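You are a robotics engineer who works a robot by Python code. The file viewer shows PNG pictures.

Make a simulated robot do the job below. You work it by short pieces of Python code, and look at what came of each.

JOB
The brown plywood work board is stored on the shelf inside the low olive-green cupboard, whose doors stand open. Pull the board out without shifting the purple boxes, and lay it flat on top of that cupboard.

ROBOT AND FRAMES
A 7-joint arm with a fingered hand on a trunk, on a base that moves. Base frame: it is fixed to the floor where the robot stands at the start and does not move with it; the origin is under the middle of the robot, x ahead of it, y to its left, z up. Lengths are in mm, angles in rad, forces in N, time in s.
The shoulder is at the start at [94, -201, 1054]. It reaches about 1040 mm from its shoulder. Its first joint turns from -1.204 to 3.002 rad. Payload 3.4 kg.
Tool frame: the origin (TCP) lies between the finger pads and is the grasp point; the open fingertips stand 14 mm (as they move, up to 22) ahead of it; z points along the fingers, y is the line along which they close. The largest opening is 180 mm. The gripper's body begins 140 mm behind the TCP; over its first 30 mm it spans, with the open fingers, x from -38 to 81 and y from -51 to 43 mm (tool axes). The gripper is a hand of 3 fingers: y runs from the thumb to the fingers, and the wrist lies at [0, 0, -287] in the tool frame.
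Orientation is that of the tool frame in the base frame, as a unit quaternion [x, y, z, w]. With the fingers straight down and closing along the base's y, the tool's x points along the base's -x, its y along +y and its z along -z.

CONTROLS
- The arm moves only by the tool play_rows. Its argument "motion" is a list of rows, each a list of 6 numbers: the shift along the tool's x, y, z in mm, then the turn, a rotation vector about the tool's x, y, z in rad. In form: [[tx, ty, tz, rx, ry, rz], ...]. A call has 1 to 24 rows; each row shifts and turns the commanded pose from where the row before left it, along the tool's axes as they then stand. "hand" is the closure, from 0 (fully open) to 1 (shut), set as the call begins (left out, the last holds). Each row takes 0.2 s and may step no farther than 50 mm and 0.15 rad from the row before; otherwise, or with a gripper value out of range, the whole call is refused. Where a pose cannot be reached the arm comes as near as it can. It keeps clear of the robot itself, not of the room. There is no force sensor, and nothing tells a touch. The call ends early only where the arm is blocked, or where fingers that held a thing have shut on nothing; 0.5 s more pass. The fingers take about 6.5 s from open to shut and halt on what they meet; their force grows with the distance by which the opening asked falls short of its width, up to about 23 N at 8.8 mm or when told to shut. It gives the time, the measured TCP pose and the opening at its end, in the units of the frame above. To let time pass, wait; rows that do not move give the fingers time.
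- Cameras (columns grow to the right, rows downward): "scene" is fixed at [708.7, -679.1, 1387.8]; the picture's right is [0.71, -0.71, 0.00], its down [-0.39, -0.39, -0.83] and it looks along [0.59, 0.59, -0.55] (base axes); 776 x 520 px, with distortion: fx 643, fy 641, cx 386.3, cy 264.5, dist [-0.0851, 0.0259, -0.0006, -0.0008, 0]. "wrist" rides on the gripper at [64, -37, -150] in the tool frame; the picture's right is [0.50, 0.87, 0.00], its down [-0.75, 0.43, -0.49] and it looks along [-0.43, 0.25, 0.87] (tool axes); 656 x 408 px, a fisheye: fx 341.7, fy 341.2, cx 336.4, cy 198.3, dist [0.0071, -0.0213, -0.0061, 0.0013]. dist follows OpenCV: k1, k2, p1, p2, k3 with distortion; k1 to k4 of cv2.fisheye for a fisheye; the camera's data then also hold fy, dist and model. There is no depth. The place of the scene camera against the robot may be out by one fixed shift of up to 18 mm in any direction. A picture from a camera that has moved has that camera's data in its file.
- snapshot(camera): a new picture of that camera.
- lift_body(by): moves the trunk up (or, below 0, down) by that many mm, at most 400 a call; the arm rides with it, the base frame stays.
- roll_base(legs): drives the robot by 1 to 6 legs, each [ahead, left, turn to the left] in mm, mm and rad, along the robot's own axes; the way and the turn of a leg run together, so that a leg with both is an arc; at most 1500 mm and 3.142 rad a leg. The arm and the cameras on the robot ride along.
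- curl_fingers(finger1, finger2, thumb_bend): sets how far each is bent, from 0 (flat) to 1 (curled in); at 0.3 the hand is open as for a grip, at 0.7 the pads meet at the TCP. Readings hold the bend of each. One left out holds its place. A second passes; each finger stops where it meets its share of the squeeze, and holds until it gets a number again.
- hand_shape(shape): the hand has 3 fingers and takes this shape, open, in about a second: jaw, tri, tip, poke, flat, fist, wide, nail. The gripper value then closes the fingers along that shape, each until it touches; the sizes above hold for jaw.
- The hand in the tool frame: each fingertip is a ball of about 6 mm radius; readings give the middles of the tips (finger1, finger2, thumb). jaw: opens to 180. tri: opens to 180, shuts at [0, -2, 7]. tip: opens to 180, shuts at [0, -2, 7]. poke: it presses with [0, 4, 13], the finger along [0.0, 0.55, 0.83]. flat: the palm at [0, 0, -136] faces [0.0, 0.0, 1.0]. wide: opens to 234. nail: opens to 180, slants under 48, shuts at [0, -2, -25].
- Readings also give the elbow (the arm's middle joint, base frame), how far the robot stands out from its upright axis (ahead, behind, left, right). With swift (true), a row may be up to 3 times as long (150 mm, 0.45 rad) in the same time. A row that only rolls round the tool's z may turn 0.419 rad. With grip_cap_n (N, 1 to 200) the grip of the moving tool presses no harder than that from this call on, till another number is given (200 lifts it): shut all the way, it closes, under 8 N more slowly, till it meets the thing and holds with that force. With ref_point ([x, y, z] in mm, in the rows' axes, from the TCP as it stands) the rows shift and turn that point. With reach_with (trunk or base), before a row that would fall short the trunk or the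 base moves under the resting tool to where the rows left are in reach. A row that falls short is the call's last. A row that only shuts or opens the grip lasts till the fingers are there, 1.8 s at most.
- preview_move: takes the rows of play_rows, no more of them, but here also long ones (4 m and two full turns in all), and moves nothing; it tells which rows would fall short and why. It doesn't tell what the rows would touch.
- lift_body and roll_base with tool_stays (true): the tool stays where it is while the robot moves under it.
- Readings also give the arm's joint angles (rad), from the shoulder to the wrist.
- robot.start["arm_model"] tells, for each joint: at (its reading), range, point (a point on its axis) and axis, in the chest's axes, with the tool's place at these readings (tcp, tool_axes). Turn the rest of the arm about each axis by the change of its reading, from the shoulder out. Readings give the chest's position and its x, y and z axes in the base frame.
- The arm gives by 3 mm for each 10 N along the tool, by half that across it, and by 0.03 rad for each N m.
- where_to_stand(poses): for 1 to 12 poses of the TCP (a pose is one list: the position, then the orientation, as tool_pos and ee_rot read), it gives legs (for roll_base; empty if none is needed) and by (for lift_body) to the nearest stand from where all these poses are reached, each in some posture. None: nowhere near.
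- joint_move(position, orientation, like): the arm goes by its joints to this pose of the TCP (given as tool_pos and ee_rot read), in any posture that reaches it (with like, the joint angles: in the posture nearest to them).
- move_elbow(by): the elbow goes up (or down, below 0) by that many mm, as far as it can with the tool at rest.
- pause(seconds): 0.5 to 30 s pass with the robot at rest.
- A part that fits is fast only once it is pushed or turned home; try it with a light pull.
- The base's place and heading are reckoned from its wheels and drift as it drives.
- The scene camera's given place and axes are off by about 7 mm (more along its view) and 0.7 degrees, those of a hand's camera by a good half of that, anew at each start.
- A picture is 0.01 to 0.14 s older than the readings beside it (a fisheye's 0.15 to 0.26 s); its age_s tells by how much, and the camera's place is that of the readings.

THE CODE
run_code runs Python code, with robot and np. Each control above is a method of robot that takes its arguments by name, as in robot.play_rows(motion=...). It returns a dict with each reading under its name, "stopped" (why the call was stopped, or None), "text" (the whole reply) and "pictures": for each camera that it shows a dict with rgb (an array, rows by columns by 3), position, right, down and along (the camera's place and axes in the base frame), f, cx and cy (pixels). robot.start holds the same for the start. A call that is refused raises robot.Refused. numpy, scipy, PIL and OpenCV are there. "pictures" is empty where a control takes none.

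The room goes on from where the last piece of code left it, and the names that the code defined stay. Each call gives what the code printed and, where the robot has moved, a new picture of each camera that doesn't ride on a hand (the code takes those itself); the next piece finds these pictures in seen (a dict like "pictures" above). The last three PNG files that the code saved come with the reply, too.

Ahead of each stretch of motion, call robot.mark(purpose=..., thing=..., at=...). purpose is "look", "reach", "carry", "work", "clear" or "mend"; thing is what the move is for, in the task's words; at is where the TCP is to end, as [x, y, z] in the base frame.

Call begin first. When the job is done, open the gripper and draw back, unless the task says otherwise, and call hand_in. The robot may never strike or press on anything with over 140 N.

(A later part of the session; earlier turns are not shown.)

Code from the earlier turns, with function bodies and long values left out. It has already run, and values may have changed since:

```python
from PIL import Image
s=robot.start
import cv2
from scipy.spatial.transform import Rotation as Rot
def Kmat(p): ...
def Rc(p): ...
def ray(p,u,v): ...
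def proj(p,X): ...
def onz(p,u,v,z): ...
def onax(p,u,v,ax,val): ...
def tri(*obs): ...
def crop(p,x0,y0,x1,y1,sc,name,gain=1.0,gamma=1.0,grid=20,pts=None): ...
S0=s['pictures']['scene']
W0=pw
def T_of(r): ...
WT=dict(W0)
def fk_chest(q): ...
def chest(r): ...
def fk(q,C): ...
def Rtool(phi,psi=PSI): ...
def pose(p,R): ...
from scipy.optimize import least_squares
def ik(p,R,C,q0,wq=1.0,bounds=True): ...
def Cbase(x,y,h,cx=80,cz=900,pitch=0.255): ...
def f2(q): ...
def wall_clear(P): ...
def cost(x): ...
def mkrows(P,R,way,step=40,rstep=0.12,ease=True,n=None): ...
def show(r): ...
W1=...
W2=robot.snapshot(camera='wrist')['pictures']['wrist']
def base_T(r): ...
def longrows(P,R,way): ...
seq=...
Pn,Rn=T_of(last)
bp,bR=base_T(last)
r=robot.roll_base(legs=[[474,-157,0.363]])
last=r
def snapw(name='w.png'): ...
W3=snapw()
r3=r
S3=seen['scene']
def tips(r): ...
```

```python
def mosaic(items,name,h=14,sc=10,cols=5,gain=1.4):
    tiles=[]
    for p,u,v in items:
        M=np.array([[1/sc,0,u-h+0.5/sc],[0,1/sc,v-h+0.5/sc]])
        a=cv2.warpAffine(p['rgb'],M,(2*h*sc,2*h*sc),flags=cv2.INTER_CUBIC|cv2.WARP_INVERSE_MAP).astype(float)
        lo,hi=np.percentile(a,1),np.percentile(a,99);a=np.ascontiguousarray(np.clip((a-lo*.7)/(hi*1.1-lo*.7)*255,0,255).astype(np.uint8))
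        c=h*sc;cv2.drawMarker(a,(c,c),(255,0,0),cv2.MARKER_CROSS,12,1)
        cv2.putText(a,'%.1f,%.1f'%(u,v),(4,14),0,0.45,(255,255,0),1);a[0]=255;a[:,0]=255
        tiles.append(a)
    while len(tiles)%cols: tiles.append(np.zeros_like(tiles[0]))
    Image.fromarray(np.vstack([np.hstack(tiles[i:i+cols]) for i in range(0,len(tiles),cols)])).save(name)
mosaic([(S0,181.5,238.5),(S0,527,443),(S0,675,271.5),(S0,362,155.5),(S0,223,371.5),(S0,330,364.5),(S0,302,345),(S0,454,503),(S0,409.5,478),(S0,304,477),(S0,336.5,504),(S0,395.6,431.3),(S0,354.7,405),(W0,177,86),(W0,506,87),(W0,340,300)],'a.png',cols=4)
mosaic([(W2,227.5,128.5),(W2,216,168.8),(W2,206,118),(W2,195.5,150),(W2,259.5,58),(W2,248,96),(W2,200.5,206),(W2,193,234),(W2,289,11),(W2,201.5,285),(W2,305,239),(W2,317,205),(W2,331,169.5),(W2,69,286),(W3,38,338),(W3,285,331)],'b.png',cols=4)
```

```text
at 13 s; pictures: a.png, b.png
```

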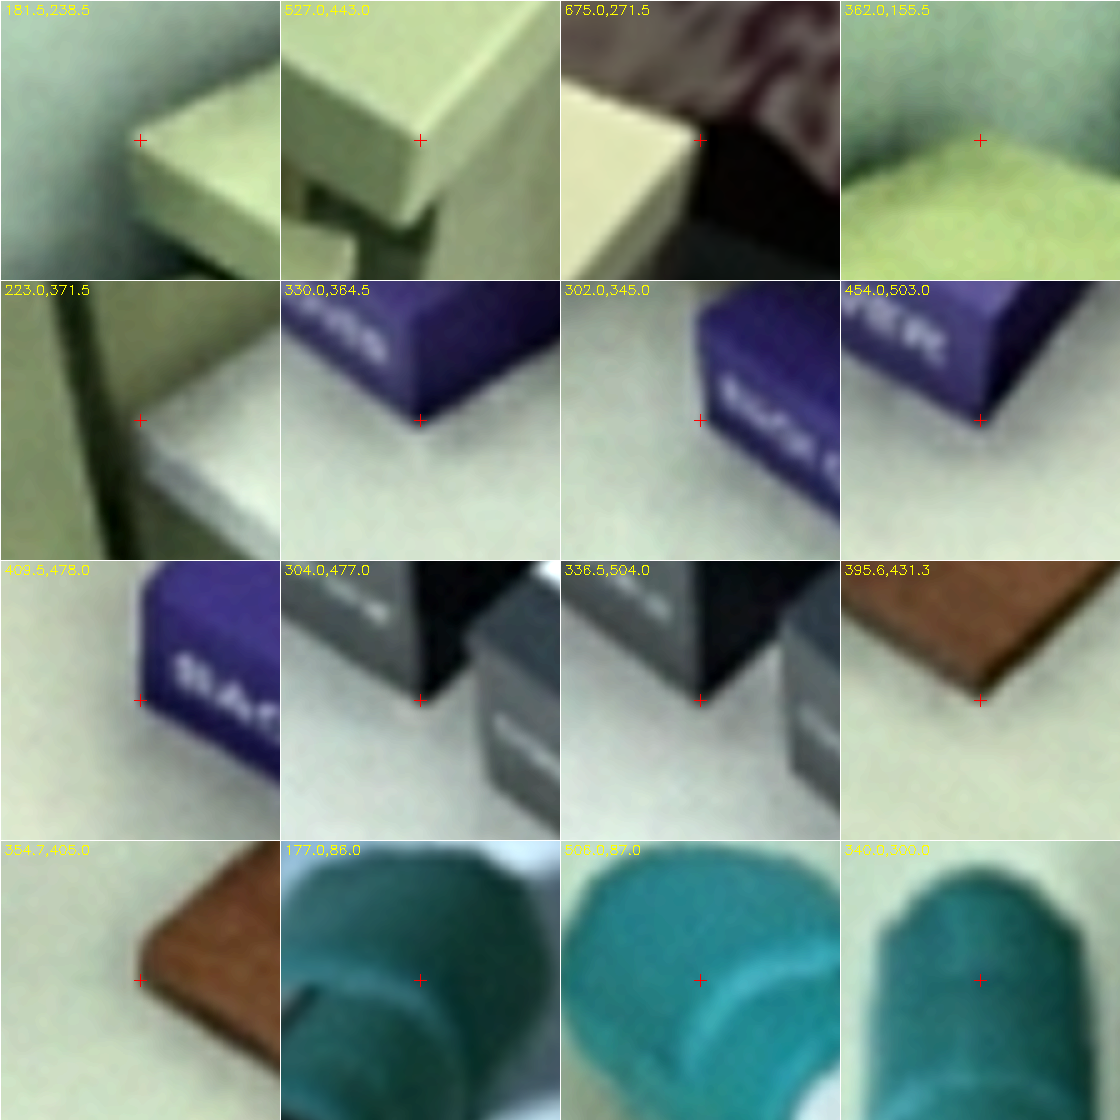

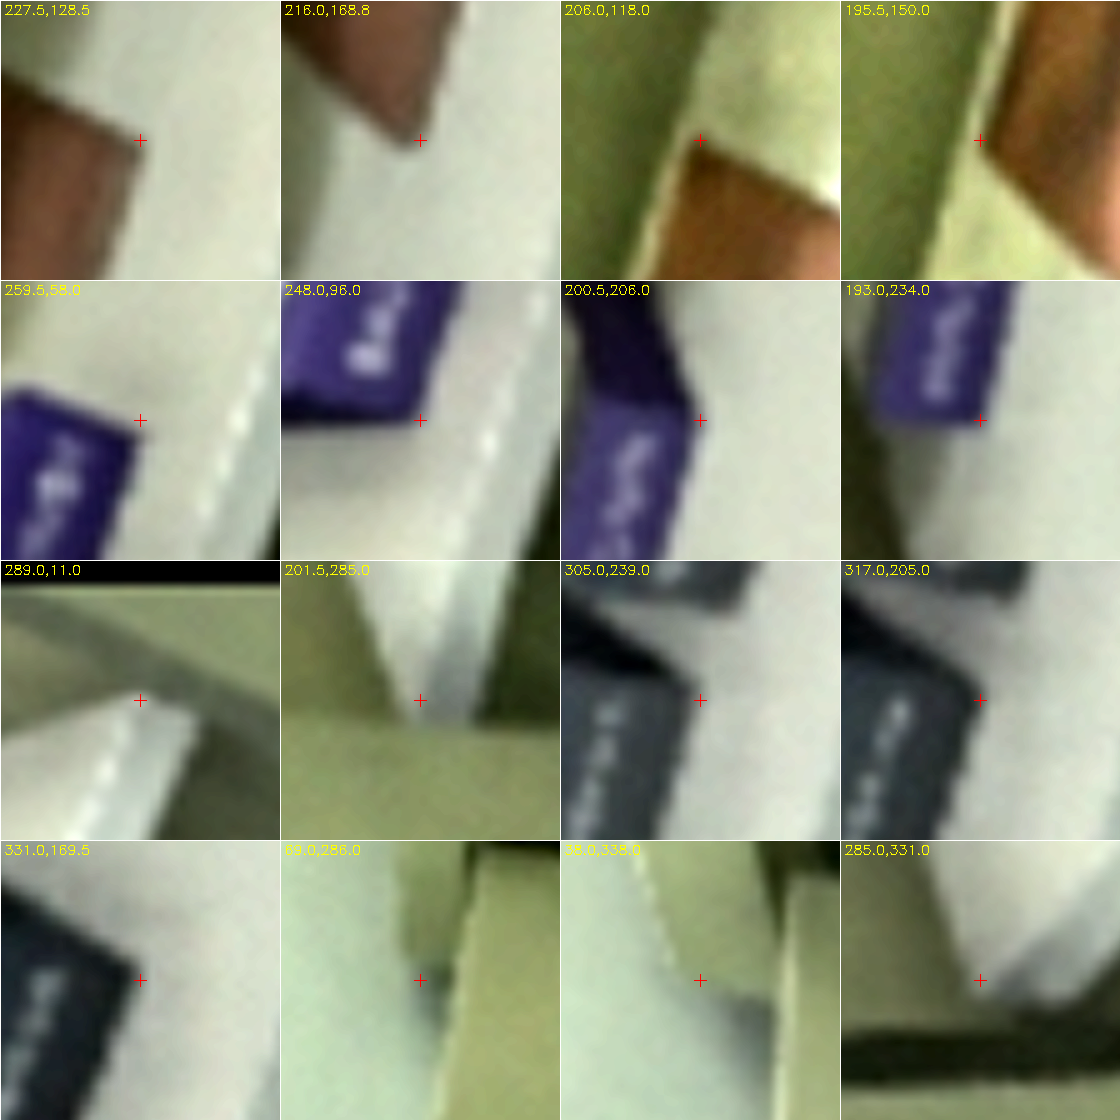

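```python
VIEWS={'S':S0,'W0':W0,'W1':W1,'W2':W2,'W3':W3}
OBS=[('S','tFL',180.3,238.7),('S','tFR',526.6,443.2),('S','tBR',675.2,270.6),('S','tBL',362,154.7),('S','tFLb',181.7,246),('S','tFRb',525.3,452.3),('S','sFL',222.5,372),('S','lFR',329.8,365.3),('S','lFL',302.4,345.3),('S','rFR',454,503.8),('S','rFL',409.3,478.5),('S','c1',304,477.6),('S','c2',336.5,504.8),('S','bFRb',395.6,431.3),('S','bFLb',354.7,405.3),('S','bFLt',354.6,401.8),
('W0','bFRb',77.7,359.7),('W0','bFLb',108.7,376.8),('W0','bBRt',89,394.5),('W0','rFR',27.5,319.5),('W0','rFL',49,333.5),('W0','c1',181.5,313.5),
('W1','bFRb',275.5,143),('W1','bFLb',263.7,180.7),('W1','bBRt',244,129.8),('W1','bBLt',234,161),('W1','rFR',308.3,79.5),('W1','rFL',297.5,114),('W1','lFR',245.3,214.3),('W1','lFL',237,241.5),('W1','c1',341.7,243.5),('W1','c2',354,212),('W1','c3',367,179.5),('W1','sFR',337,34.7),
('W2','bFRb',228,129.2),('W2','bFLb',215.7,169.8),('W2','bBRt',205.2,118),('W2','bBLt',195.5,150.8),('W2','rFR',259.6,59),('W2','rFL',248,96.3),('W2','lFR',200.3,204.7),('W2','lFL',193.2,235),('W2','c1',304.8,237.3),('W2','c2',317.4,203.6),('W2','c3',331,168),('W2','sFR',288.8,9.6),('W2','sFRb',295.3,12.3),('W2','tFL',67.3,285),
('W3','bFRb',403.3,49.3),('W3','bFLb',357,123.3),('W3','bFLt',351.3,121.8),('W3','bFRt',398,46.3),('W3','bBRt',319,8.5),('W3','bBLt',290.5,60.5),('W3','lFR',299,174.5),('W3','lFL',272.5,217.3),('W3','c1',447,245.3),('W3','c2',485.5,203.7),('W3','c3',524.5,157.3),('W3','sFL',285,333),('W3','sFLb',293.5,333.7),('W3','tFL',36,337.7),('W3','tFLb',45.5,340.3)]
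t3=tips(r3)
FIX=[('S',t3[0],309,470.3,0.7),('S',t3[1],245.3,421,0.7),('S',t3[2],295.5,371.7,0.7)]
TF=[(s['fingertips'][0],506,87),(s['fingertips'][1],340,299),(s['fingertips'][2],177,85.5)]
PAR={'cup':[1230,-30,0.063],'sh':[372,375,16],'top':[728,-20,520,395,20],'bd':[1365,-15,0.063,113,280,9],'lFR':[1400,196],'lFL':[1400,296],'rFR':[1310,-257],'rFL':[1292,-162],'c1':[1290,190,60],'c2':[1290,90,60],'c3':[1290,0,60],'dS':[0]*6,'dW':[0]*6,'odo':[0]*3}
LINES=[]
def model(P):
    c=P['cup'];u=np.array([np.cos(c[2]),np.sin(c[2]),0]);v=np.array([-u[1],u[0],0]);o=np.array([c[0],c[1],0]);Z=np.array([0,0,1.])
    zs,hw,ts=P['sh'];zt,f,b,hwt,tt=P['top'];M={}
    for n,sg in(('L',1),('R',-1)):
        M['sF'+n]=o+sg*hw*v+zs*Z;M['sF'+n+'b']=M['sF'+n]-ts*Z
        M['tF'+n]=o+sg*hwt*v+zt*Z+f*u;M['tF'+n+'b']=M['tF'+n]-tt*Z;M['tB'+n]=o+sg*hwt*v+zt*Z+b*u
    bw,bl,bt=P['bd'][3:]
    for key,pre,z0 in(('bd','b',zs),('bd2','d',zs),('bd3','e',zt)):
        if key not in P: continue
        bx,by,ba=P[key][:3];bu=np.array([np.cos(ba),np.sin(ba),0]);bv=np.array([-bu[1],bu[0],0])
        for n,sg in(('L',1),('R',-1)):
            for m,l in(('F',0),('B',bl)):
                for k,h in(('b',0),('t',bt)): M[pre+m+n+k]=np.array([bx,by,z0+h])+sg*bw/2*bv+l*bu
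    for k in('lFR','lFL','rFR','rFL'): M[k]=np.r_[P[k],zs]
    for k in('c1','c2','c3'): M[k]=np.array(P[k])
    return M
def corr(p,d):
    q=dict(p);R=Rc(p);U,_,Vt=np.linalg.svd(R);R=U@Vt;q['position']=p['position']+R@np.array(d[:3]);R=R@Rot.from_rotvec(d[3:]).as_matrix()
    q['right'],q['down'],q['along']=R.T;return q
def cam(P,n):
    if n=='S': return corr(S0,P['dS'])
    q=corr(VIEWS[n],np.array(P['dW'])+P['n'+n])
    if n in('W0','W1','W2'):
        Rz=Rot.from_euler('z',P['odo'][2]).as_matrix();q['position']=Rz@q['position']+[P['odo'][0],P['odo'][1],0]
        for k in('right','down','along'): q[k]=Rz@q[k]
    return q
def BA(verbose=True):
    global PAR
    for n in VIEWS:
        if n!='S': PAR.setdefault('n'+n,[0]*6)
    keys=list(PAR);sz=np.cumsum([0]+[len(PAR[k]) for k in keys])
    un=lambda x:{k:x[sz[i]:sz[i+1]] for i,k in enumerate(keys)}
    def f(x):
        P=un(x);M=model(P);cs={n:cam(P,n) for n in VIEWS};res=[]
        for n,k,u,v in OBS: res+=list((proj(cs[n],M[k])[0]-[u,v])/0.5)
        for n,X,u,v,sg in FIX: res+=list((proj(cs[n],X)[0]-[u,v])/sg)
        for n,a,b,u,v in LINES:
            nn=np.cross(M[a]-cs[n]['position'],M[b]-cs[n]['position']);res.append(nn@ray(cs[n],u,v)/np.linalg.norm(nn)*cs[n]['f']/0.6)
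        wt=corr(WT,P['dW'])
        for X,u,v in TF: res+=list((proj(wt,X)[0]-[u,v])/2.0)
        res+=list(P['dS']/np.array([12,12,14,.01,.01,.01]))+list(P['dW']/np.array([3,3,4,.006,.006,.006]))+list(P['odo']/np.array([8,8,.01]))
        for n in VIEWS:
            if n!='S': res+=list(P['n'+n]/np.array([.5,.5,.5,.002,.002,.002]))
        return np.array(res)
    r=least_squares(f,np.concatenate([np.array(PAR[k],float) for k in keys]),x_scale='jac',loss='soft_l1',f_scale=2)
    PAR=un(r.x);sd=un(np.sqrt(np.diag(np.linalg.pinv(r.jac.T@r.jac,rcond=1e-15))))
    print('rms',np.sqrt(np.mean(r.fun**2)).round(2))
    for k in keys:
        if k[0]!='n' and k[0]!='c' or k=='cup': print(k,np.round(PAR[k],3).tolist(),np.round(sd[k],3).tolist())
    e=r.fun[:2*len(OBS)].reshape(-1,2)*.5
    print([(o[0],o[1],f2(x)) for o,x in zip(OBS,e) if np.abs(x).max()>1])
BA()
```

```text
rms 0.69
cup [1226.329, -35.405, 0.053] [1.664, 1.131, 0.004]
sh [382.2, 362.403, 15.81] [2.094, 2.126, 0.989]
top [736.325, -20.641, 498.228, 384.584, 15.777] [1.264, 1.203, 3.464, 2.248, 0.89]
bd [1349.355, -14.487, 0.09, 112.728, 273.321, 9.406] [2.151, 1.261, 0.004, 0.838, 2.965, 0.664]
lFR [1391.785, 169.989] [2.541, 2.093]
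lFL [1391.588, 266.884] [2.658, 2.574]
rFR [1301.87, -266.073] [2.281, 1.528]
rFL [1286.606, -170.428] [2.096, 1.32]
dS [-4.003, 2.439, 4.722, -0.005, 0.01, 0.009] [3.669, 2.654, 5.602, 0.002, 0.003, 0.003]
dW [-1.388, 0.474, -2.849, -0.008, -0.003, -0.003] [0.78, 0.827, 1.234, 0.002, 0.002, 0.002]
odo [-1.979, 0.711, -0.002] [3.308, 4.493, 0.004]
[]
at 13 s; pictures: none, as the robot has not moved
```

```python
def bframe(key='bd'):
    bx,by,ba=PAR[key][:3];return np.array([bx,by,0]),np.array([np.cos(ba),np.sin(ba),0]),np.array([-np.sin(ba),np.cos(ba),0]),ba
Z=np.array([0,0,1.])
bo,bu,bv,ba=bframe()
CMD=T_of(last)
def go(way,hand=None,step=40,rstep=0.12,n=None,ease=True,pad=0,frm=None,**kw):
    global last,CMD
    P,R=frm if frm is not None else CMD
    rows=mkrows(P,R,way,step,rstep,ease,n)+[[0.]*6]*pad
    t=robot.preview_move(motion=rows)['text']
    if not t.startswith('every row'): print(t);return None
    if hand is not None: kw['hand']=hand
    r=robot.play_rows(motion=rows,**kw);last=r;CMD=(np.array(way[-1][0],float),way[-1][1])
    Pm,Rm=T_of(r)
    print(len(rows),'rows; stopped',r['stopped'],'t',r['clock'],'pos',Pm,'err',Pm-CMD[0],'rot err',np.round(Rot.from_matrix(Rm@CMD[1].T).as_rotvec(),3).tolist())
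    print(' open',r['opening'],r['bend'],r['fingertips'],'\n q',r['joint angles'],'elbow',r['elbow'],'chest',r['chest position'],'\n tips',tips(r).round(1).tolist())
    return r
robot.mark(purpose='reach',thing='brown plywood work board',at=[float(v) for v in bo+130*bu+418*Z])
r4=go([(bo+35*bu+465*Z,Rtool(0.55,ba))],hand=0.65,n=20)
W4=snapw()
```

```text
20 rows; stopped None t 17.9 pos [1384.5  -11.7  466.9] err [ 0.3 -0.4  1.9] rot err [-0.0, -0.008, 0.0]
 open 63.8 [0.56, 0.56, 0.56] [[32.5, 18.7, 7.1], [-33.1, 17.7, 7.2], [-0.2, -37.1, 6.8]] 
 q [0.82, 0.435, -0.621, 1.658, -0.356, -1.023, -2.049] elbow [883.2, -288.3, 573.7] chest [636.0, -12.2, 917.9] 
 tips [[1383.9, -44.4, 447.2], [1378.6, 21.0, 448.0], [1409.3, -9.2, 495.2]]
at 18 s; pictures: scene, w.png
```

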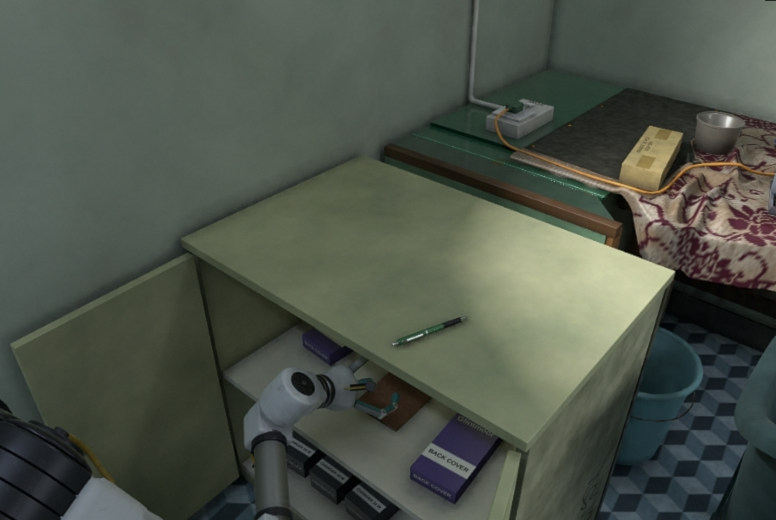

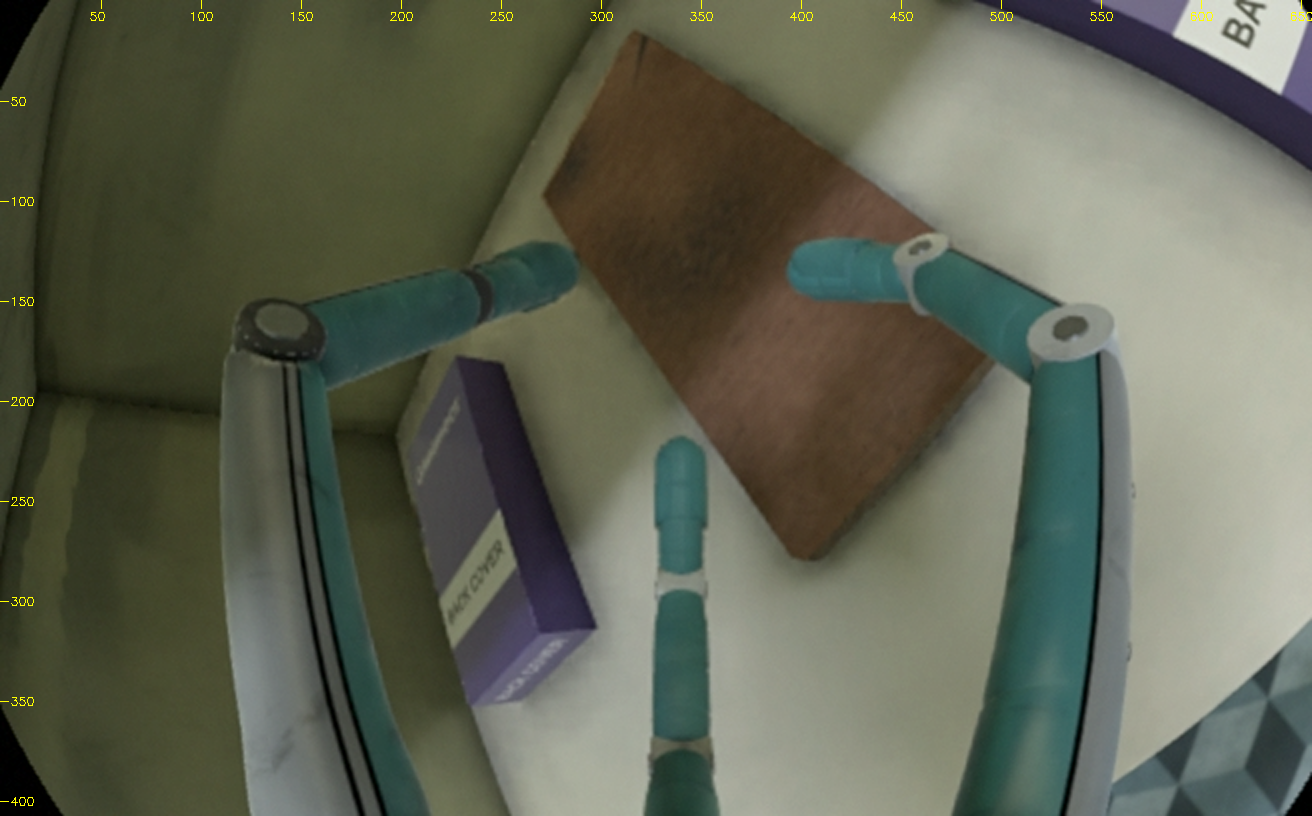

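```python
VIEWS['W4']=W4;PAR['nW4']=np.zeros(6);S4=seen['scene']
M=model(PAR);c4=cam(PAR,'W4');cS=cam(PAR,'S')
ks=['bBRt','bBLt','bFLt','bFLb','lFR','lFL']
t4=tips(r4)
mosaic([(W4,*proj(c4,M[k])[0]) for k in ks]+[(S4,*proj(cS,t4[0])[0]),(S4,*proj(cS,t4[1])[0])],'a.png',cols=4,h=16)
```

```text
at 18 s; pictures: a.png
```

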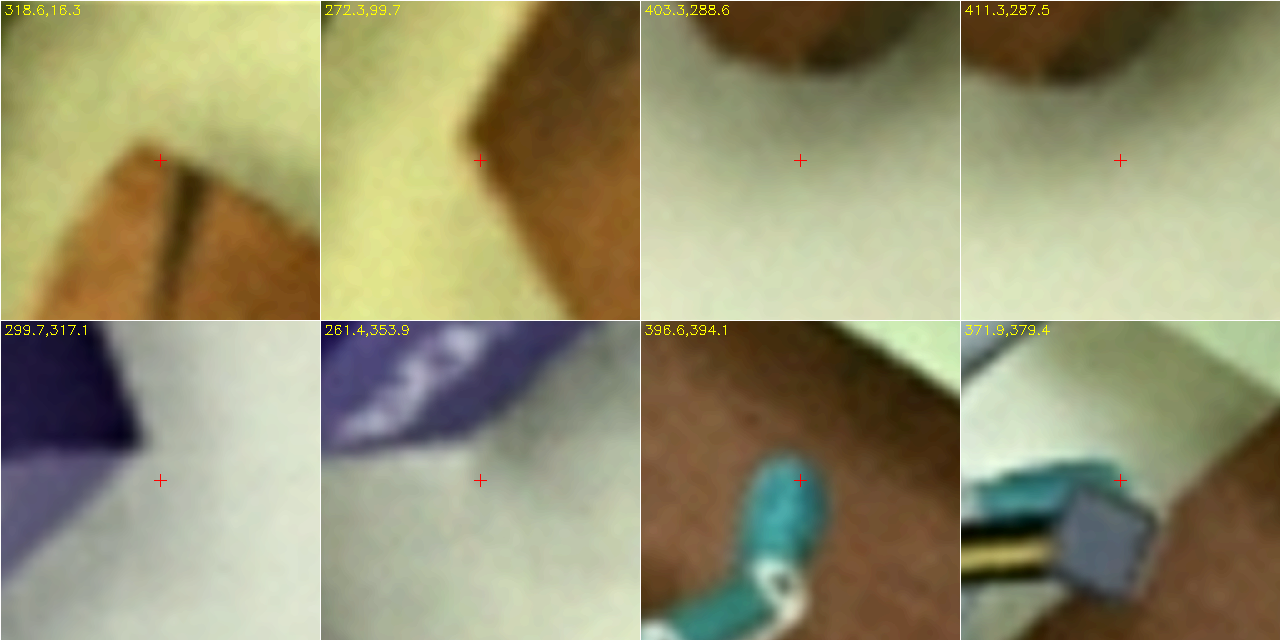

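```python
OBS+=[('W4','bBRt',316.6,13.8),('W4','bBLt',270.5,97.2),('W4','bFLt',398,280.3),('W4','bFLb',408,280.3),('W4','lFR',298.3,313.6),('W4','lFL',260.4,350)]
FIX+=[('S',t4[0],395.4,394.6,0.7)]
TF+=[(r4['fingertips'][0],406,135.5),(r4['fingertips'][1],340,228),(r4['fingertips'][2],277,133)]
LINES+=[('W4','sFL','sFR',560,387),('W4','sFL','sFR',650,313),('W4','bFLb','bFRb',494,185),('W4','bFRt','bBRt',465,115),('W4','bFLt','bBLt',345,205)]
BA()
```

```text
rms 0.81
cup [1231.339, -34.262, 0.057] [0.947, 0.942, 0.003]
sh [377.883, 367.966, 16.36] [1.305, 1.288, 0.975]
top [736.85, -22.628, 503.838, 389.077, 15.867] [1.137, 1.043, 2.572, 1.56, 0.901]
bd [1354.768, -13.182, 0.089, 114.285, 276.421, 10.69] [1.133, 0.86, 0.003, 0.567, 1.94, 0.532]
lFR [1396.324, 174.015] [1.393, 1.399]
lFL [1396.445, 271.783] [1.511, 1.7]
rFR [1307.377, -267.791] [1.565, 1.179]
rFL [1291.594, -170.908] [1.476, 1.09]
dS [-0.585, -1.747, -6.344, -0.006, 0.008, 0.006] [3.349, 2.348, 3.765, 0.002, 0.003, 0.002]
dW [-1.707, 0.914, -3.239, -0.008, -0.001, -0.005] [0.572, 0.613, 1.148, 0.002, 0.002, 0.002]
odo [-7.861, 1.016, -0.003] [2.681, 4.158, 0.003]
[('W2', 'lFR', [0.46, 1.16]), ('W3', 'sFLb', [0.24, -1.01]), ('W4', 'bFLt', [0.71, 1.32])]
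at 18 s; pictures: none, as the robot has not moved
```

```python
bo,bu,bv,ba=bframe()
CMD=T_of(last)
Rd=Rtool(0.55,ba)
r5=go([(bo+118*bu+432*Z,Rd),(bo+132*bu+420*Z,Rd),(bo+132*bu+411.5*Z,Rd)],step=20)
W5=snapw()
```

```text
9 rows; stopped None t 20.3 pos [1487.5   -0.8  412.4] err [1.3 0.7 0.9] rot err [0.0, 0.006, 0.001]
 open 62.2 [0.57, 0.57, 0.56] [[32.5, 16.0, 6.7], [-32.3, 16.1, 7.2], [-0.2, -37.1, 6.8]] 
 q [1.045, 0.335, -0.658, 1.148, -0.344, -0.742, -1.997] elbow [940.8, -223.3, 595.9] chest [635.3, -11.8, 916.0] 
 tips [[1487.7, -33.4, 395.3], [1482.3, 31.2, 394.9], [1512.7, 1.6, 440.3]]
at 20 s; pictures: scene, w.png
```

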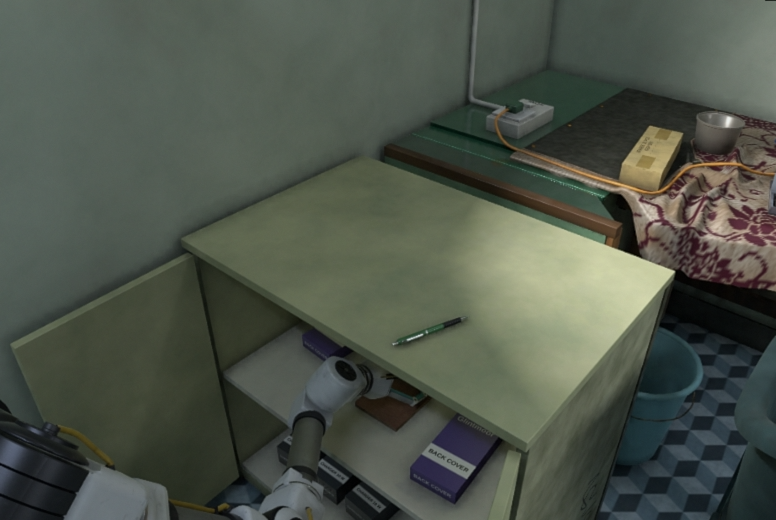

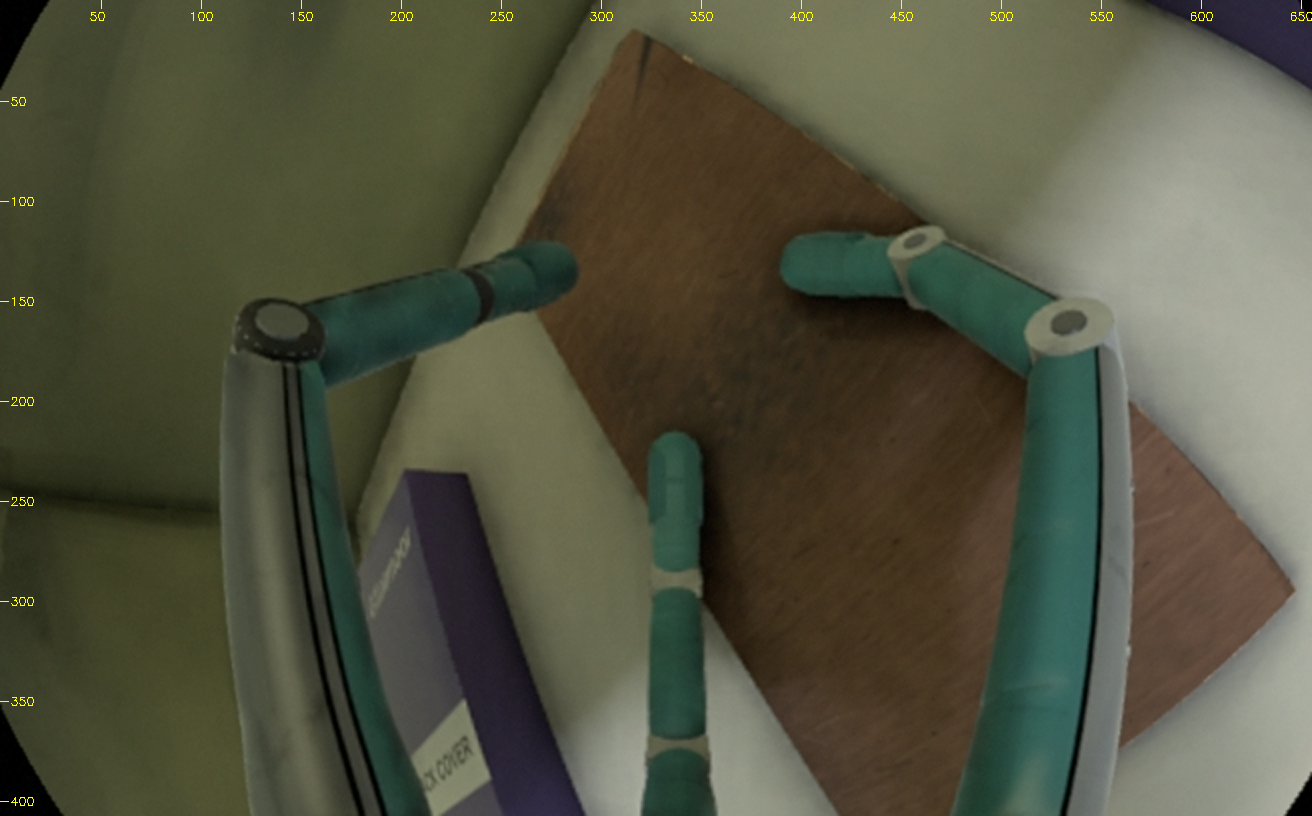

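```python
Pe=bo+(132-231)*bu+409*Z
robot.mark(purpose='work',thing='brown plywood work board',at=[float(v) for v in Pe])
r6=go([(bo+129*bu+409*Z,Rd),(Pe,Rd)],step=15)
W6=snapw()
```

```text
18 rows; stopped None t 24.4 pos [1256.8  -23.1  408.9] err [ 0.6 -1.1 -0.1] rot err [0.001, 0.009, -0.001]
 open 63.3 [0.56, 0.56, 0.56] [[33.0, 20.3, 8.1], [-33.4, 19.2, 7.6], [-0.2, -37.1, 6.8]] 
 q [0.518, 0.435, -0.632, 1.829, -0.593, -1.033, -1.916] elbow [782.7, -323.4, 552.1] chest [635.2, -12.1, 915.8] 
 tips [[1255.8, -56.3, 387.3], [1250.1, 9.9, 388.6], [1282.1, -20.7, 436.8]]
at 24 s; pictures: scene, w.png
```

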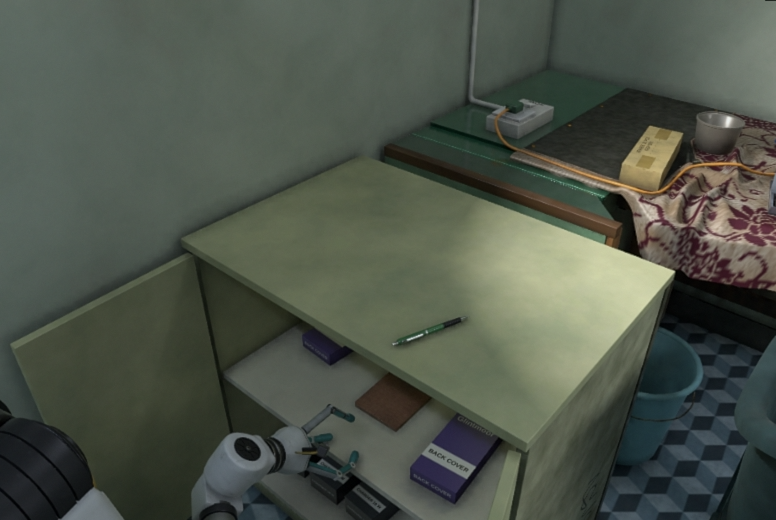

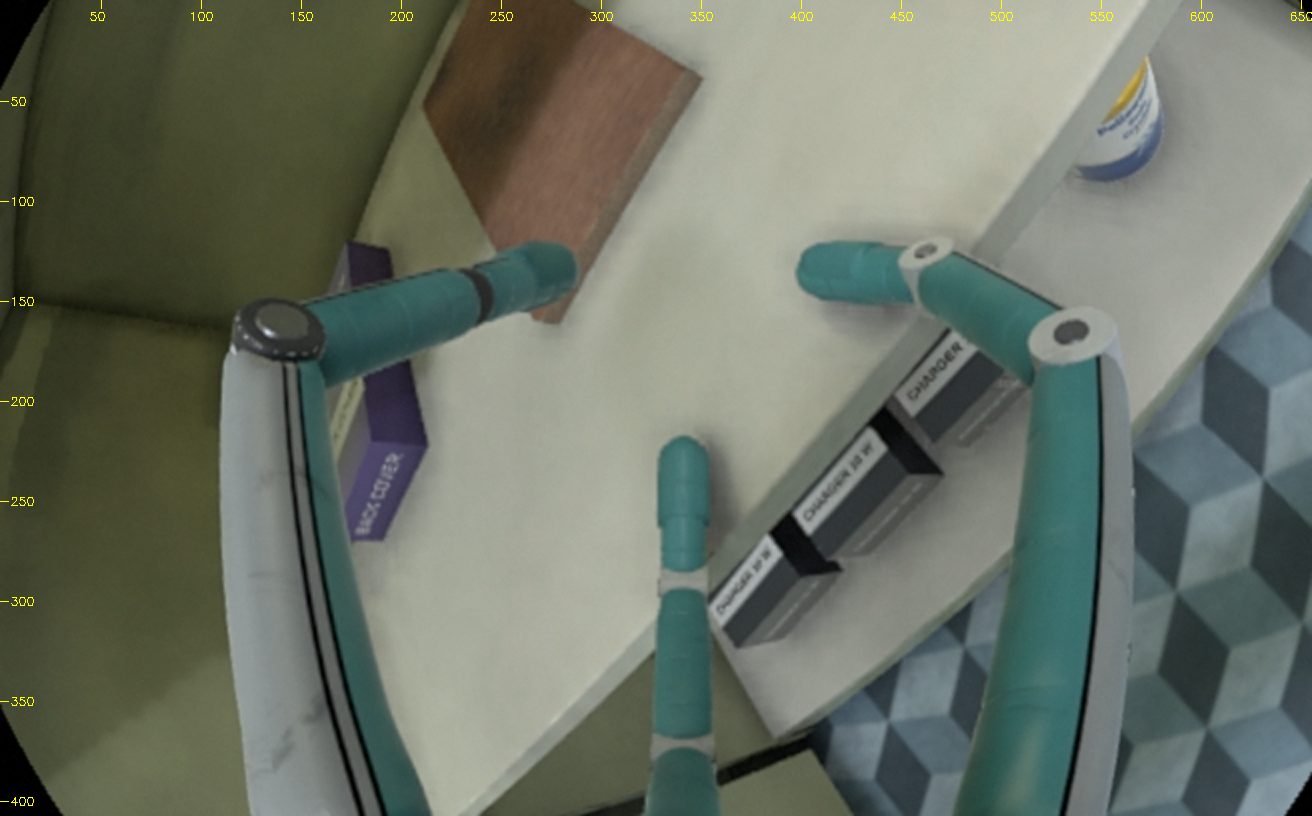

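```python
S6=seen['scene']
g=lambda p:cv2.cvtColor(p['rgb'][385:440,362:420],cv2.COLOR_RGB2GRAY).astype(np.float32)
print('board shift px',cv2.findTransformECC(g(S3),g(S6),np.eye(2,3,dtype=np.float32),cv2.MOTION_TRANSLATION)[1][:,2].round(2).tolist())
Pg=bo+95*bu+429*Z
robot.mark(purpose='mend',thing='brown plywood work board',at=[float(v) for v in Pg])
r7=go([(bo-60*bu+440*Z,Rd),(bo+10*bu+455*Z,Rd),(bo+80*bu+448*Z,Rd),(Pg,Rd)],hand=0.12,n=18)
W7=snapw()
c7=corr(W7,PAR['dW']);M=model(PAR)
crop(W7,0,0,656,408,2,'w.png',1.2,0.85,grid=50,pts=proj(c7,[M[k] for k in M if k[0]=='b']))
print([(float(((t-bo)@bu).round(1)),float(((t-bo)@bv).round(1)),float(t[2].round(1))) for t in tips(r7)])
```

```text
board shift px [-0.03999999910593033, -0.009999999776482582]
18 rows; stopped None t 28.4 pos [1448.9   -5.7  426.7] err [-0.5 -0.9 -2.3] rot err [0.001, 0.009, -0.001]
 open 158.4 [0.35, 0.35, 0.35] [[74.1, 41.9, 6.9], [-74.2, 42.2, 6.9], [0.2, -84.5, 7.1]] 
 q [0.949, 0.368, -0.627, 1.347, -0.339, -0.852, -2.037] elbow [918.3, -246.8, 584.6] chest [636.8, -13.3, 916.0] 
 tips [[1439.1, -80.9, 387.4], [1425.9, 66.8, 387.4], [1499.5, -1.5, 494.6]]
[(78.0, -74.9, 387.4), (78.0, 73.4, 387.4), (145.2, -1.2, 494.6)]
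at 28 s; pictures: scene, w.png
```

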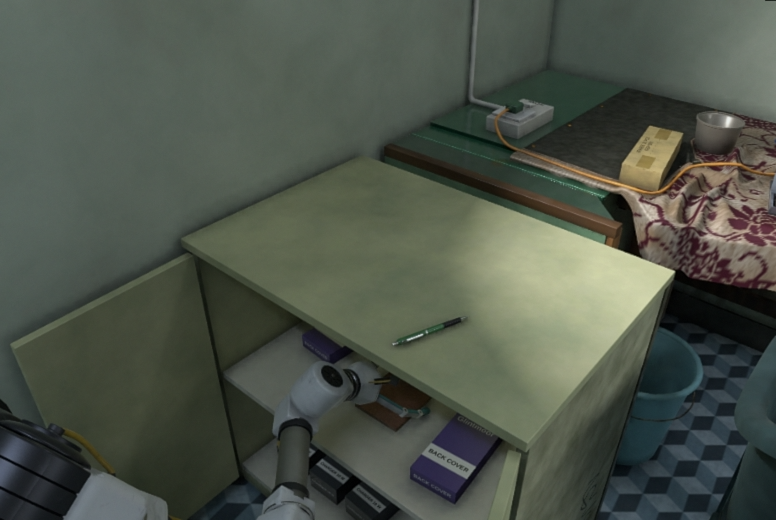

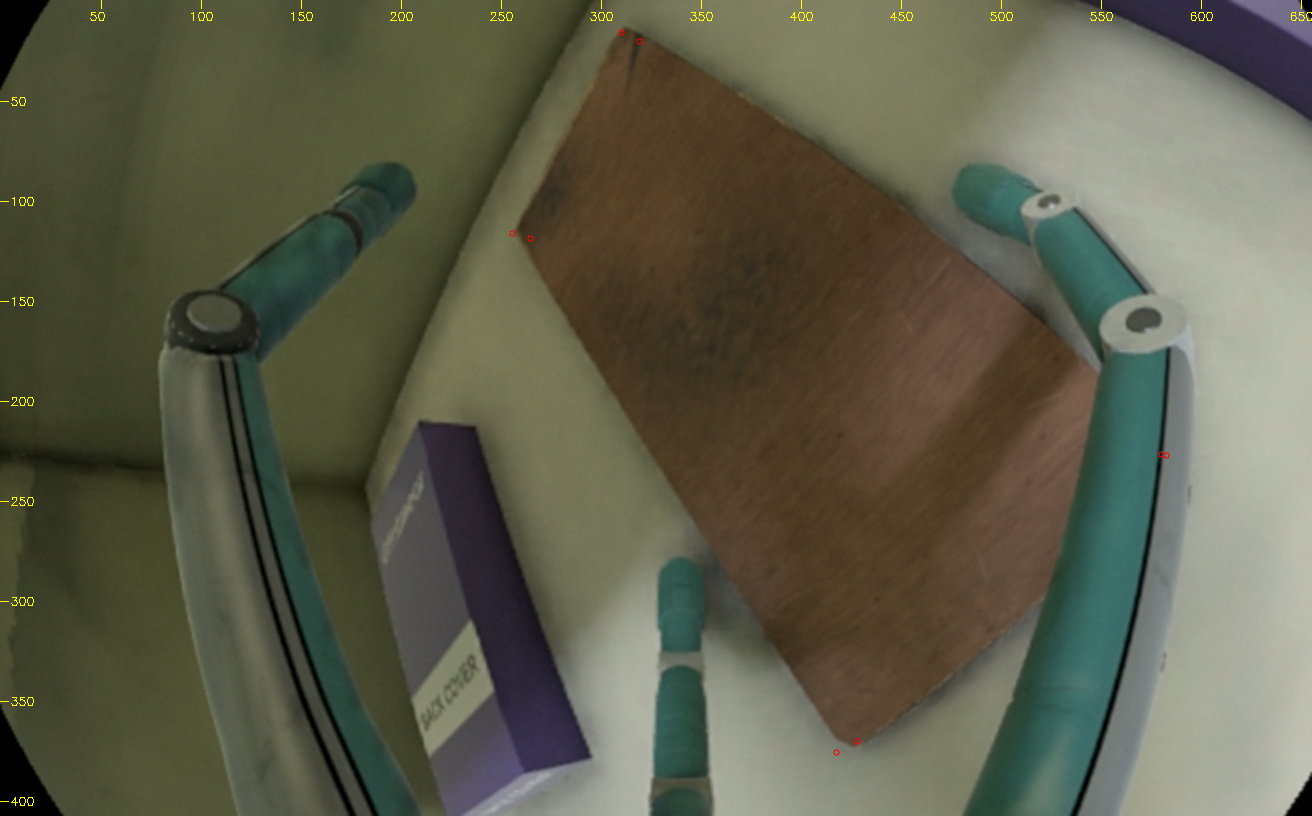

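```python
for n,W in(('W5',W5),('W6',W6),('W7',W7)): VIEWS[n]=W;PAR['n'+n]=np.zeros(6)
L=[('W5','bBRt'),('W5','bFRt'),('W6','bFRb'),('W6','bFRt'),('W6','bFLb'),('W6','bBLt'),('W6','lFR'),('W6','c1'),('W7','bBRt'),('W7','bBLt'),('W7','bFLt'),('W7','lFR')]
mosaic([(VIEWS[n],*proj(cam(PAR,n),M[k])[0]) for n,k in L],'a.png',cols=4,h=16)
```

```text
at 28 s; pictures: a.png
```

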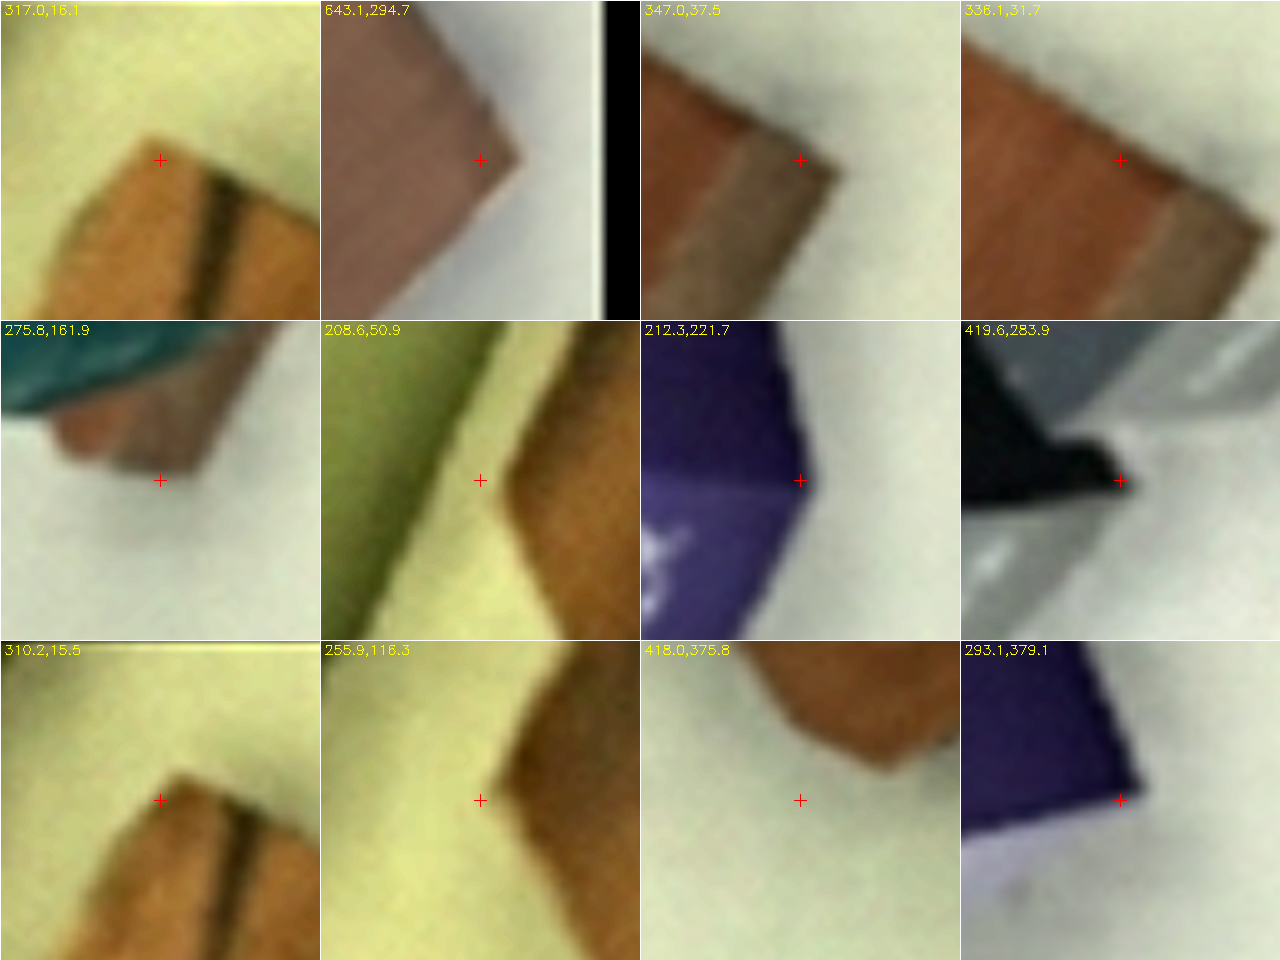

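```python
OBS=[o for o in OBS if not(o[0]=='W4' and o[1].startswith('bFL'))]
OBS+=[('W5','bFRt',647.3,294.5),('W6','bFRb',351.3,38.7),('W6','bFRt',342.2,34.2),('W6','bFLb',279,162),('W6','bBLt',210.6,52.2),('W6','lFR',214,222.6),('W6','c1',421.3,284.8),('W7','bBLt',257.3,115.2),('W7','lFR',296,378.4)]
LINES+=[('W6','sFL','sFR',235,405),('W6','sFL','sFR',571,2),('W7','bFLt','bBLt',417,368),('W7','bFLt','bFRt',427,373)]
BA()
```

```text
rms 0.81
cup [1230.321, -34.848, 0.057] [0.852, 0.884, 0.002]
sh [377.6, 367.406, 16.1] [1.052, 1.055, 0.973]
top [736.091, -21.676, 503.102, 388.283, 15.702] [1.12, 0.958, 2.302, 1.339, 0.889]
bd [1353.242, -13.797, 0.087, 114.645, 278.69, 9.399] [0.858, 0.72, 0.002, 0.438, 1.411, 0.407]
lFR [1395.69, 172.72] [1.024, 1.067]
lFL [1395.835, 270.432] [1.238, 1.361]
rFR [1306.295, -268.019] [1.398, 1.116]
rFL [1290.593, -171.273] [1.357, 1.049]
dS [-0.273, -2.505, -4.524, -0.007, 0.008, 0.008] [3.076, 2.29, 3.267, 0.002, 0.002, 0.002]
dW [-2.29, 1.052, -3.5, -0.007, 0.0, -0.003] [0.528, 0.558, 1.152, 0.002, 0.002, 0.002]
odo [-7.279, 0.931, -0.002] [2.319, 3.953, 0.003]
[('W2', 'lFR', [0.42, 1.05]), ('W6', 'bFLb', [0.06, 1.78])]
at 28 s; pictures: none, as the robot has not moved
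```

```python
bo,bu,bv,ba=bframe()
Pg2=CMD[0]-12.5*Z
robot.mark(purpose='reach',thing='brown plywood work board',at=[float(v) for v in Pg2])
r8=go([(Pg2,Rd)],hand=0.335,n=5,ease=False,pad=1,grip_cap_n=9)
W8=snapw()
def rel(r): print([(float(((t-bo)@bu).round(1)),float(((t-bo)@bv).round(1)),float(t[2].round(1))) for t in tips(r)])
rel(r8)
```

```text
6 rows; stopped None t 30.3 pos [1450.4   -5.7  417.4] err [ 1.  -0.9  0.9] rot err [0.002, 0.004, 0.0]
 open 121.7 [0.42, 0.42, 0.43] [[62.7, 32.6, 6.3], [-62.8, 32.1, 6.0], [-0.4, -66.1, 6.9]] 
 q [0.949, 0.36, -0.628, 1.309, -0.363, -0.819, -2.014] elbow [915.4, -241.3, 585.5] chest [635.8, -11.7, 917.9] 
 tips [[1444.2, -69.1, 386.2], [1433.1, 55.9, 387.1], [1490.8, -1.8, 470.0]]
[(85.8, -63.1, 386.2), (85.6, 62.4, 387.1), (138.1, -0.1, 470.0)]
at 30 s; pictures: scene, w.png
```

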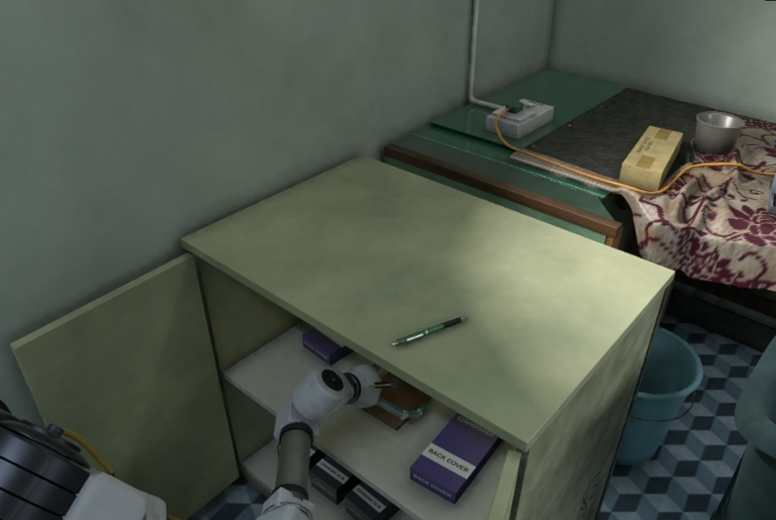

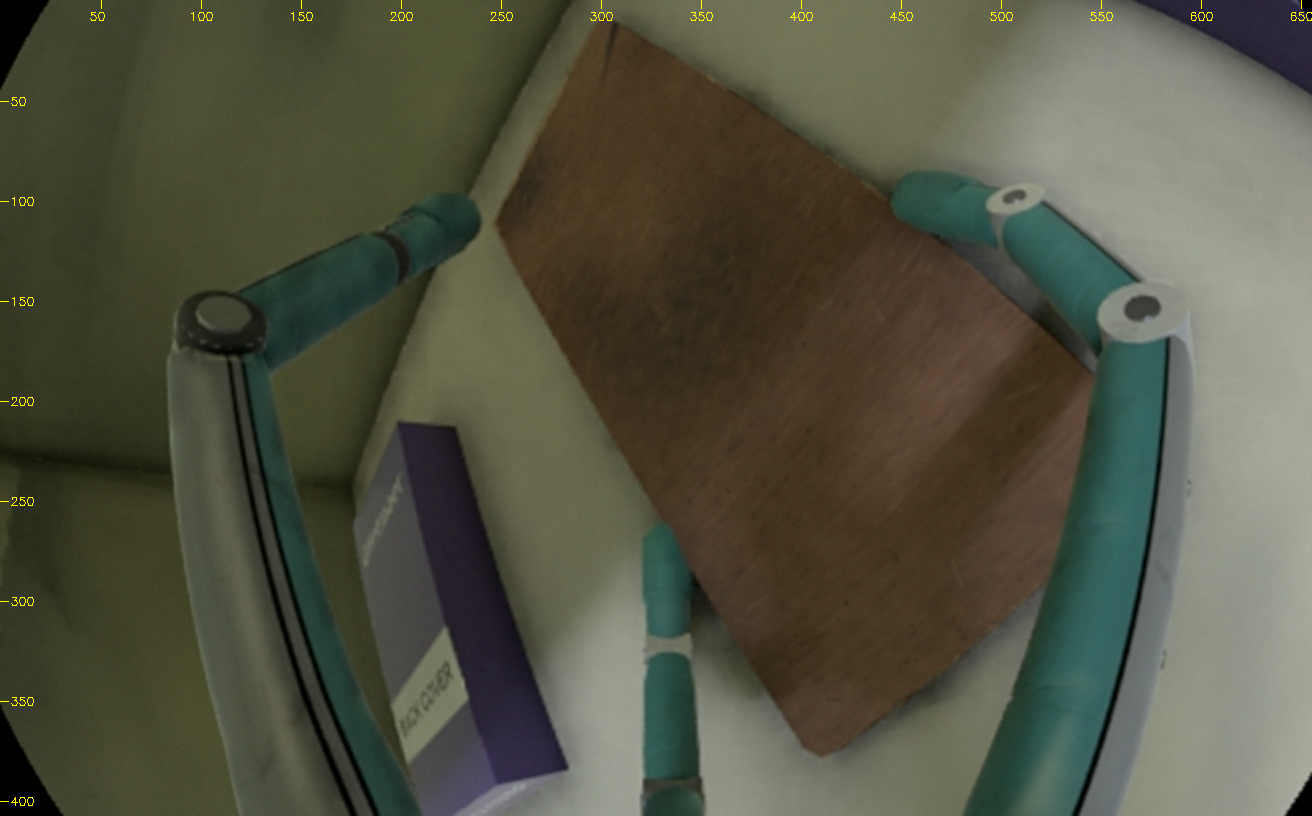

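```python
Pp0=CMD[0].copy()
Pe=Pp0-228*bu
robot.mark(purpose='work',thing='brown plywood work board',at=[float(v) for v in Pe])
r9=go([(Pp0-70*bu,Rd)],step=16)
W9=snapw();rel(r9)
```

```text
7 rows; stopped None t 32.4 pos [1382.1  -11.5  420.5] err [ 2.4 -0.6  4. ] rot err [0.001, 0.002, -0.001]
 open 123.8 [0.41, 0.41, 0.43] [[62.0, 34.5, 7.2], [-62.5, 33.8, 7.5], [-0.4, -66.1, 6.9]] 
 q [0.787, 0.393, -0.609, 1.543, -0.428, -0.92, -1.998] elbow [869.1, -275.6, 561.1] chest [634.8, -11.2, 915.9] 
 tips [[1375.6, -74.3, 387.3], [1365.3, 49.8, 387.9], [1422.5, -7.6, 473.2]]
[(17.0, -62.2, 387.3), (17.6, 62.3, 387.9), (69.5, 0.1, 473.2)]
at 32 s; pictures: scene, w.png
```

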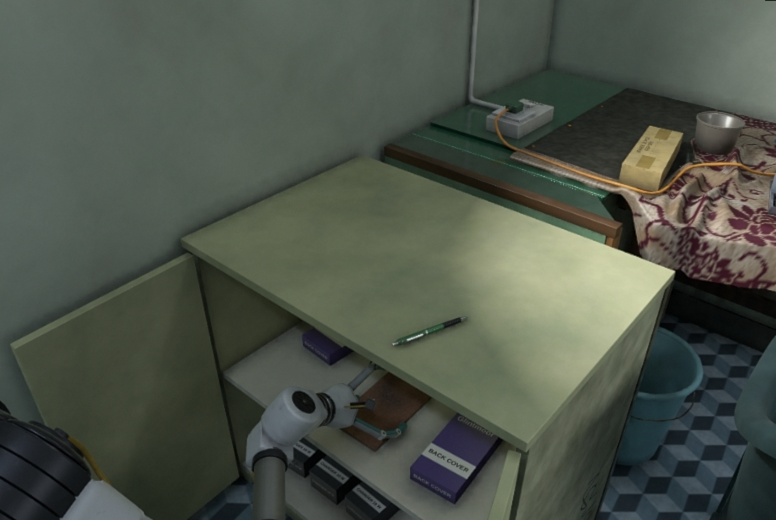

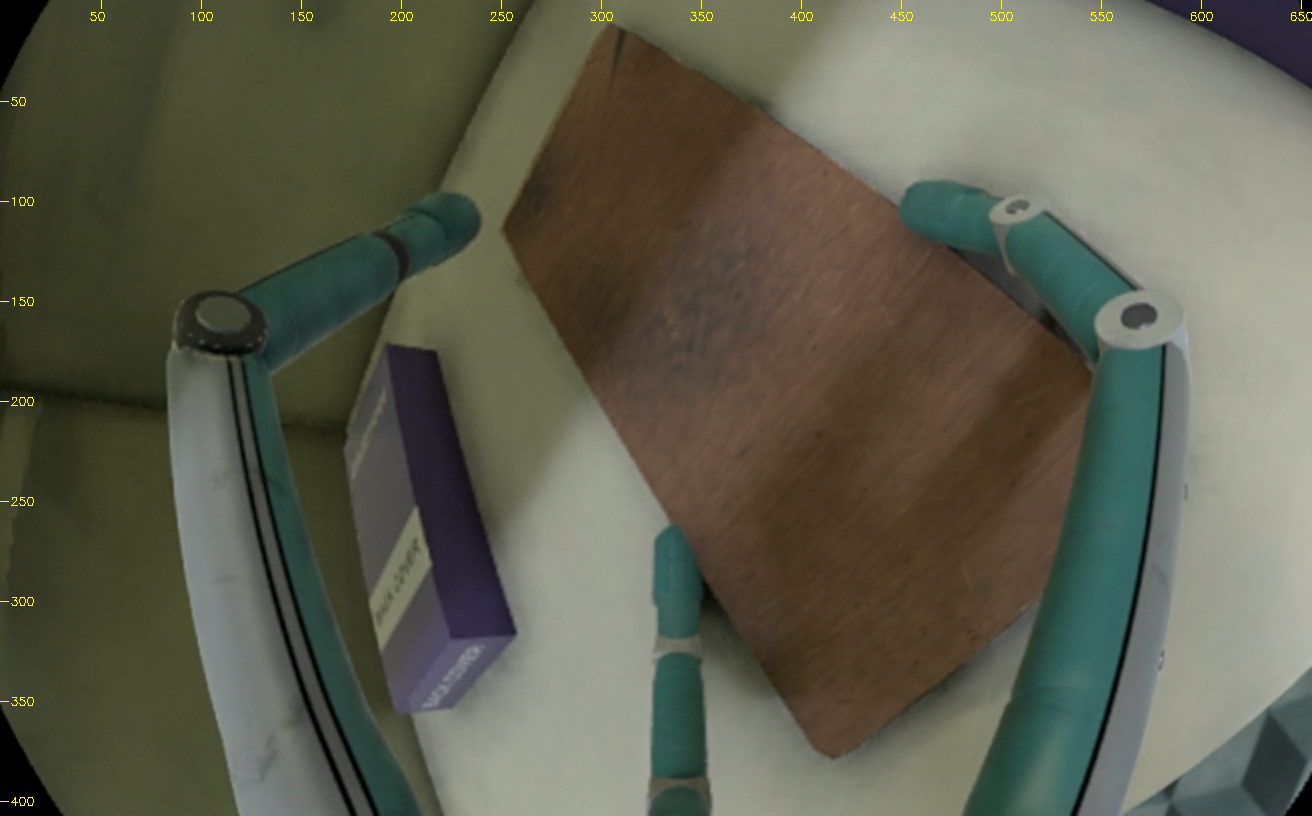

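```python
CMD=(T_of(last)[0],Rd)
Pe=CMD[0]-161*bu-3.0*Z
r10=go([(CMD[0]-20*bu-3.0*Z,Rd),(Pe,Rd)],step=17)
W10=snapw();rel(r10)
```

```text
12 rows; stopped None t 35.5 pos [1221.4  -26.2  416.1] err [-0.3 -0.6 -1.4] rot err [-0.001, 0.007, -0.0]
 open 125.3 [0.41, 0.4, 0.43] [[62.6, 38.6, 7.0], [-61.8, 38.5, 7.3], [-0.4, -66.1, 6.9]] 
 q [0.44, 0.435, -0.634, 1.915, -0.648, -1.066, -1.915] elbow [757.9, -332.2, 550.7] chest [634.7, -11.3, 915.5] 
 tips [[1212.5, -89.9, 379.7], [1201.8, 34.1, 379.5], [1262.0, -22.2, 468.6]]
[(-146.8, -63.5, 379.7), (-146.6, 60.9, 379.5), (-91.6, -0.4, 468.6)]
at 35 s; pictures: scene, w.png
```

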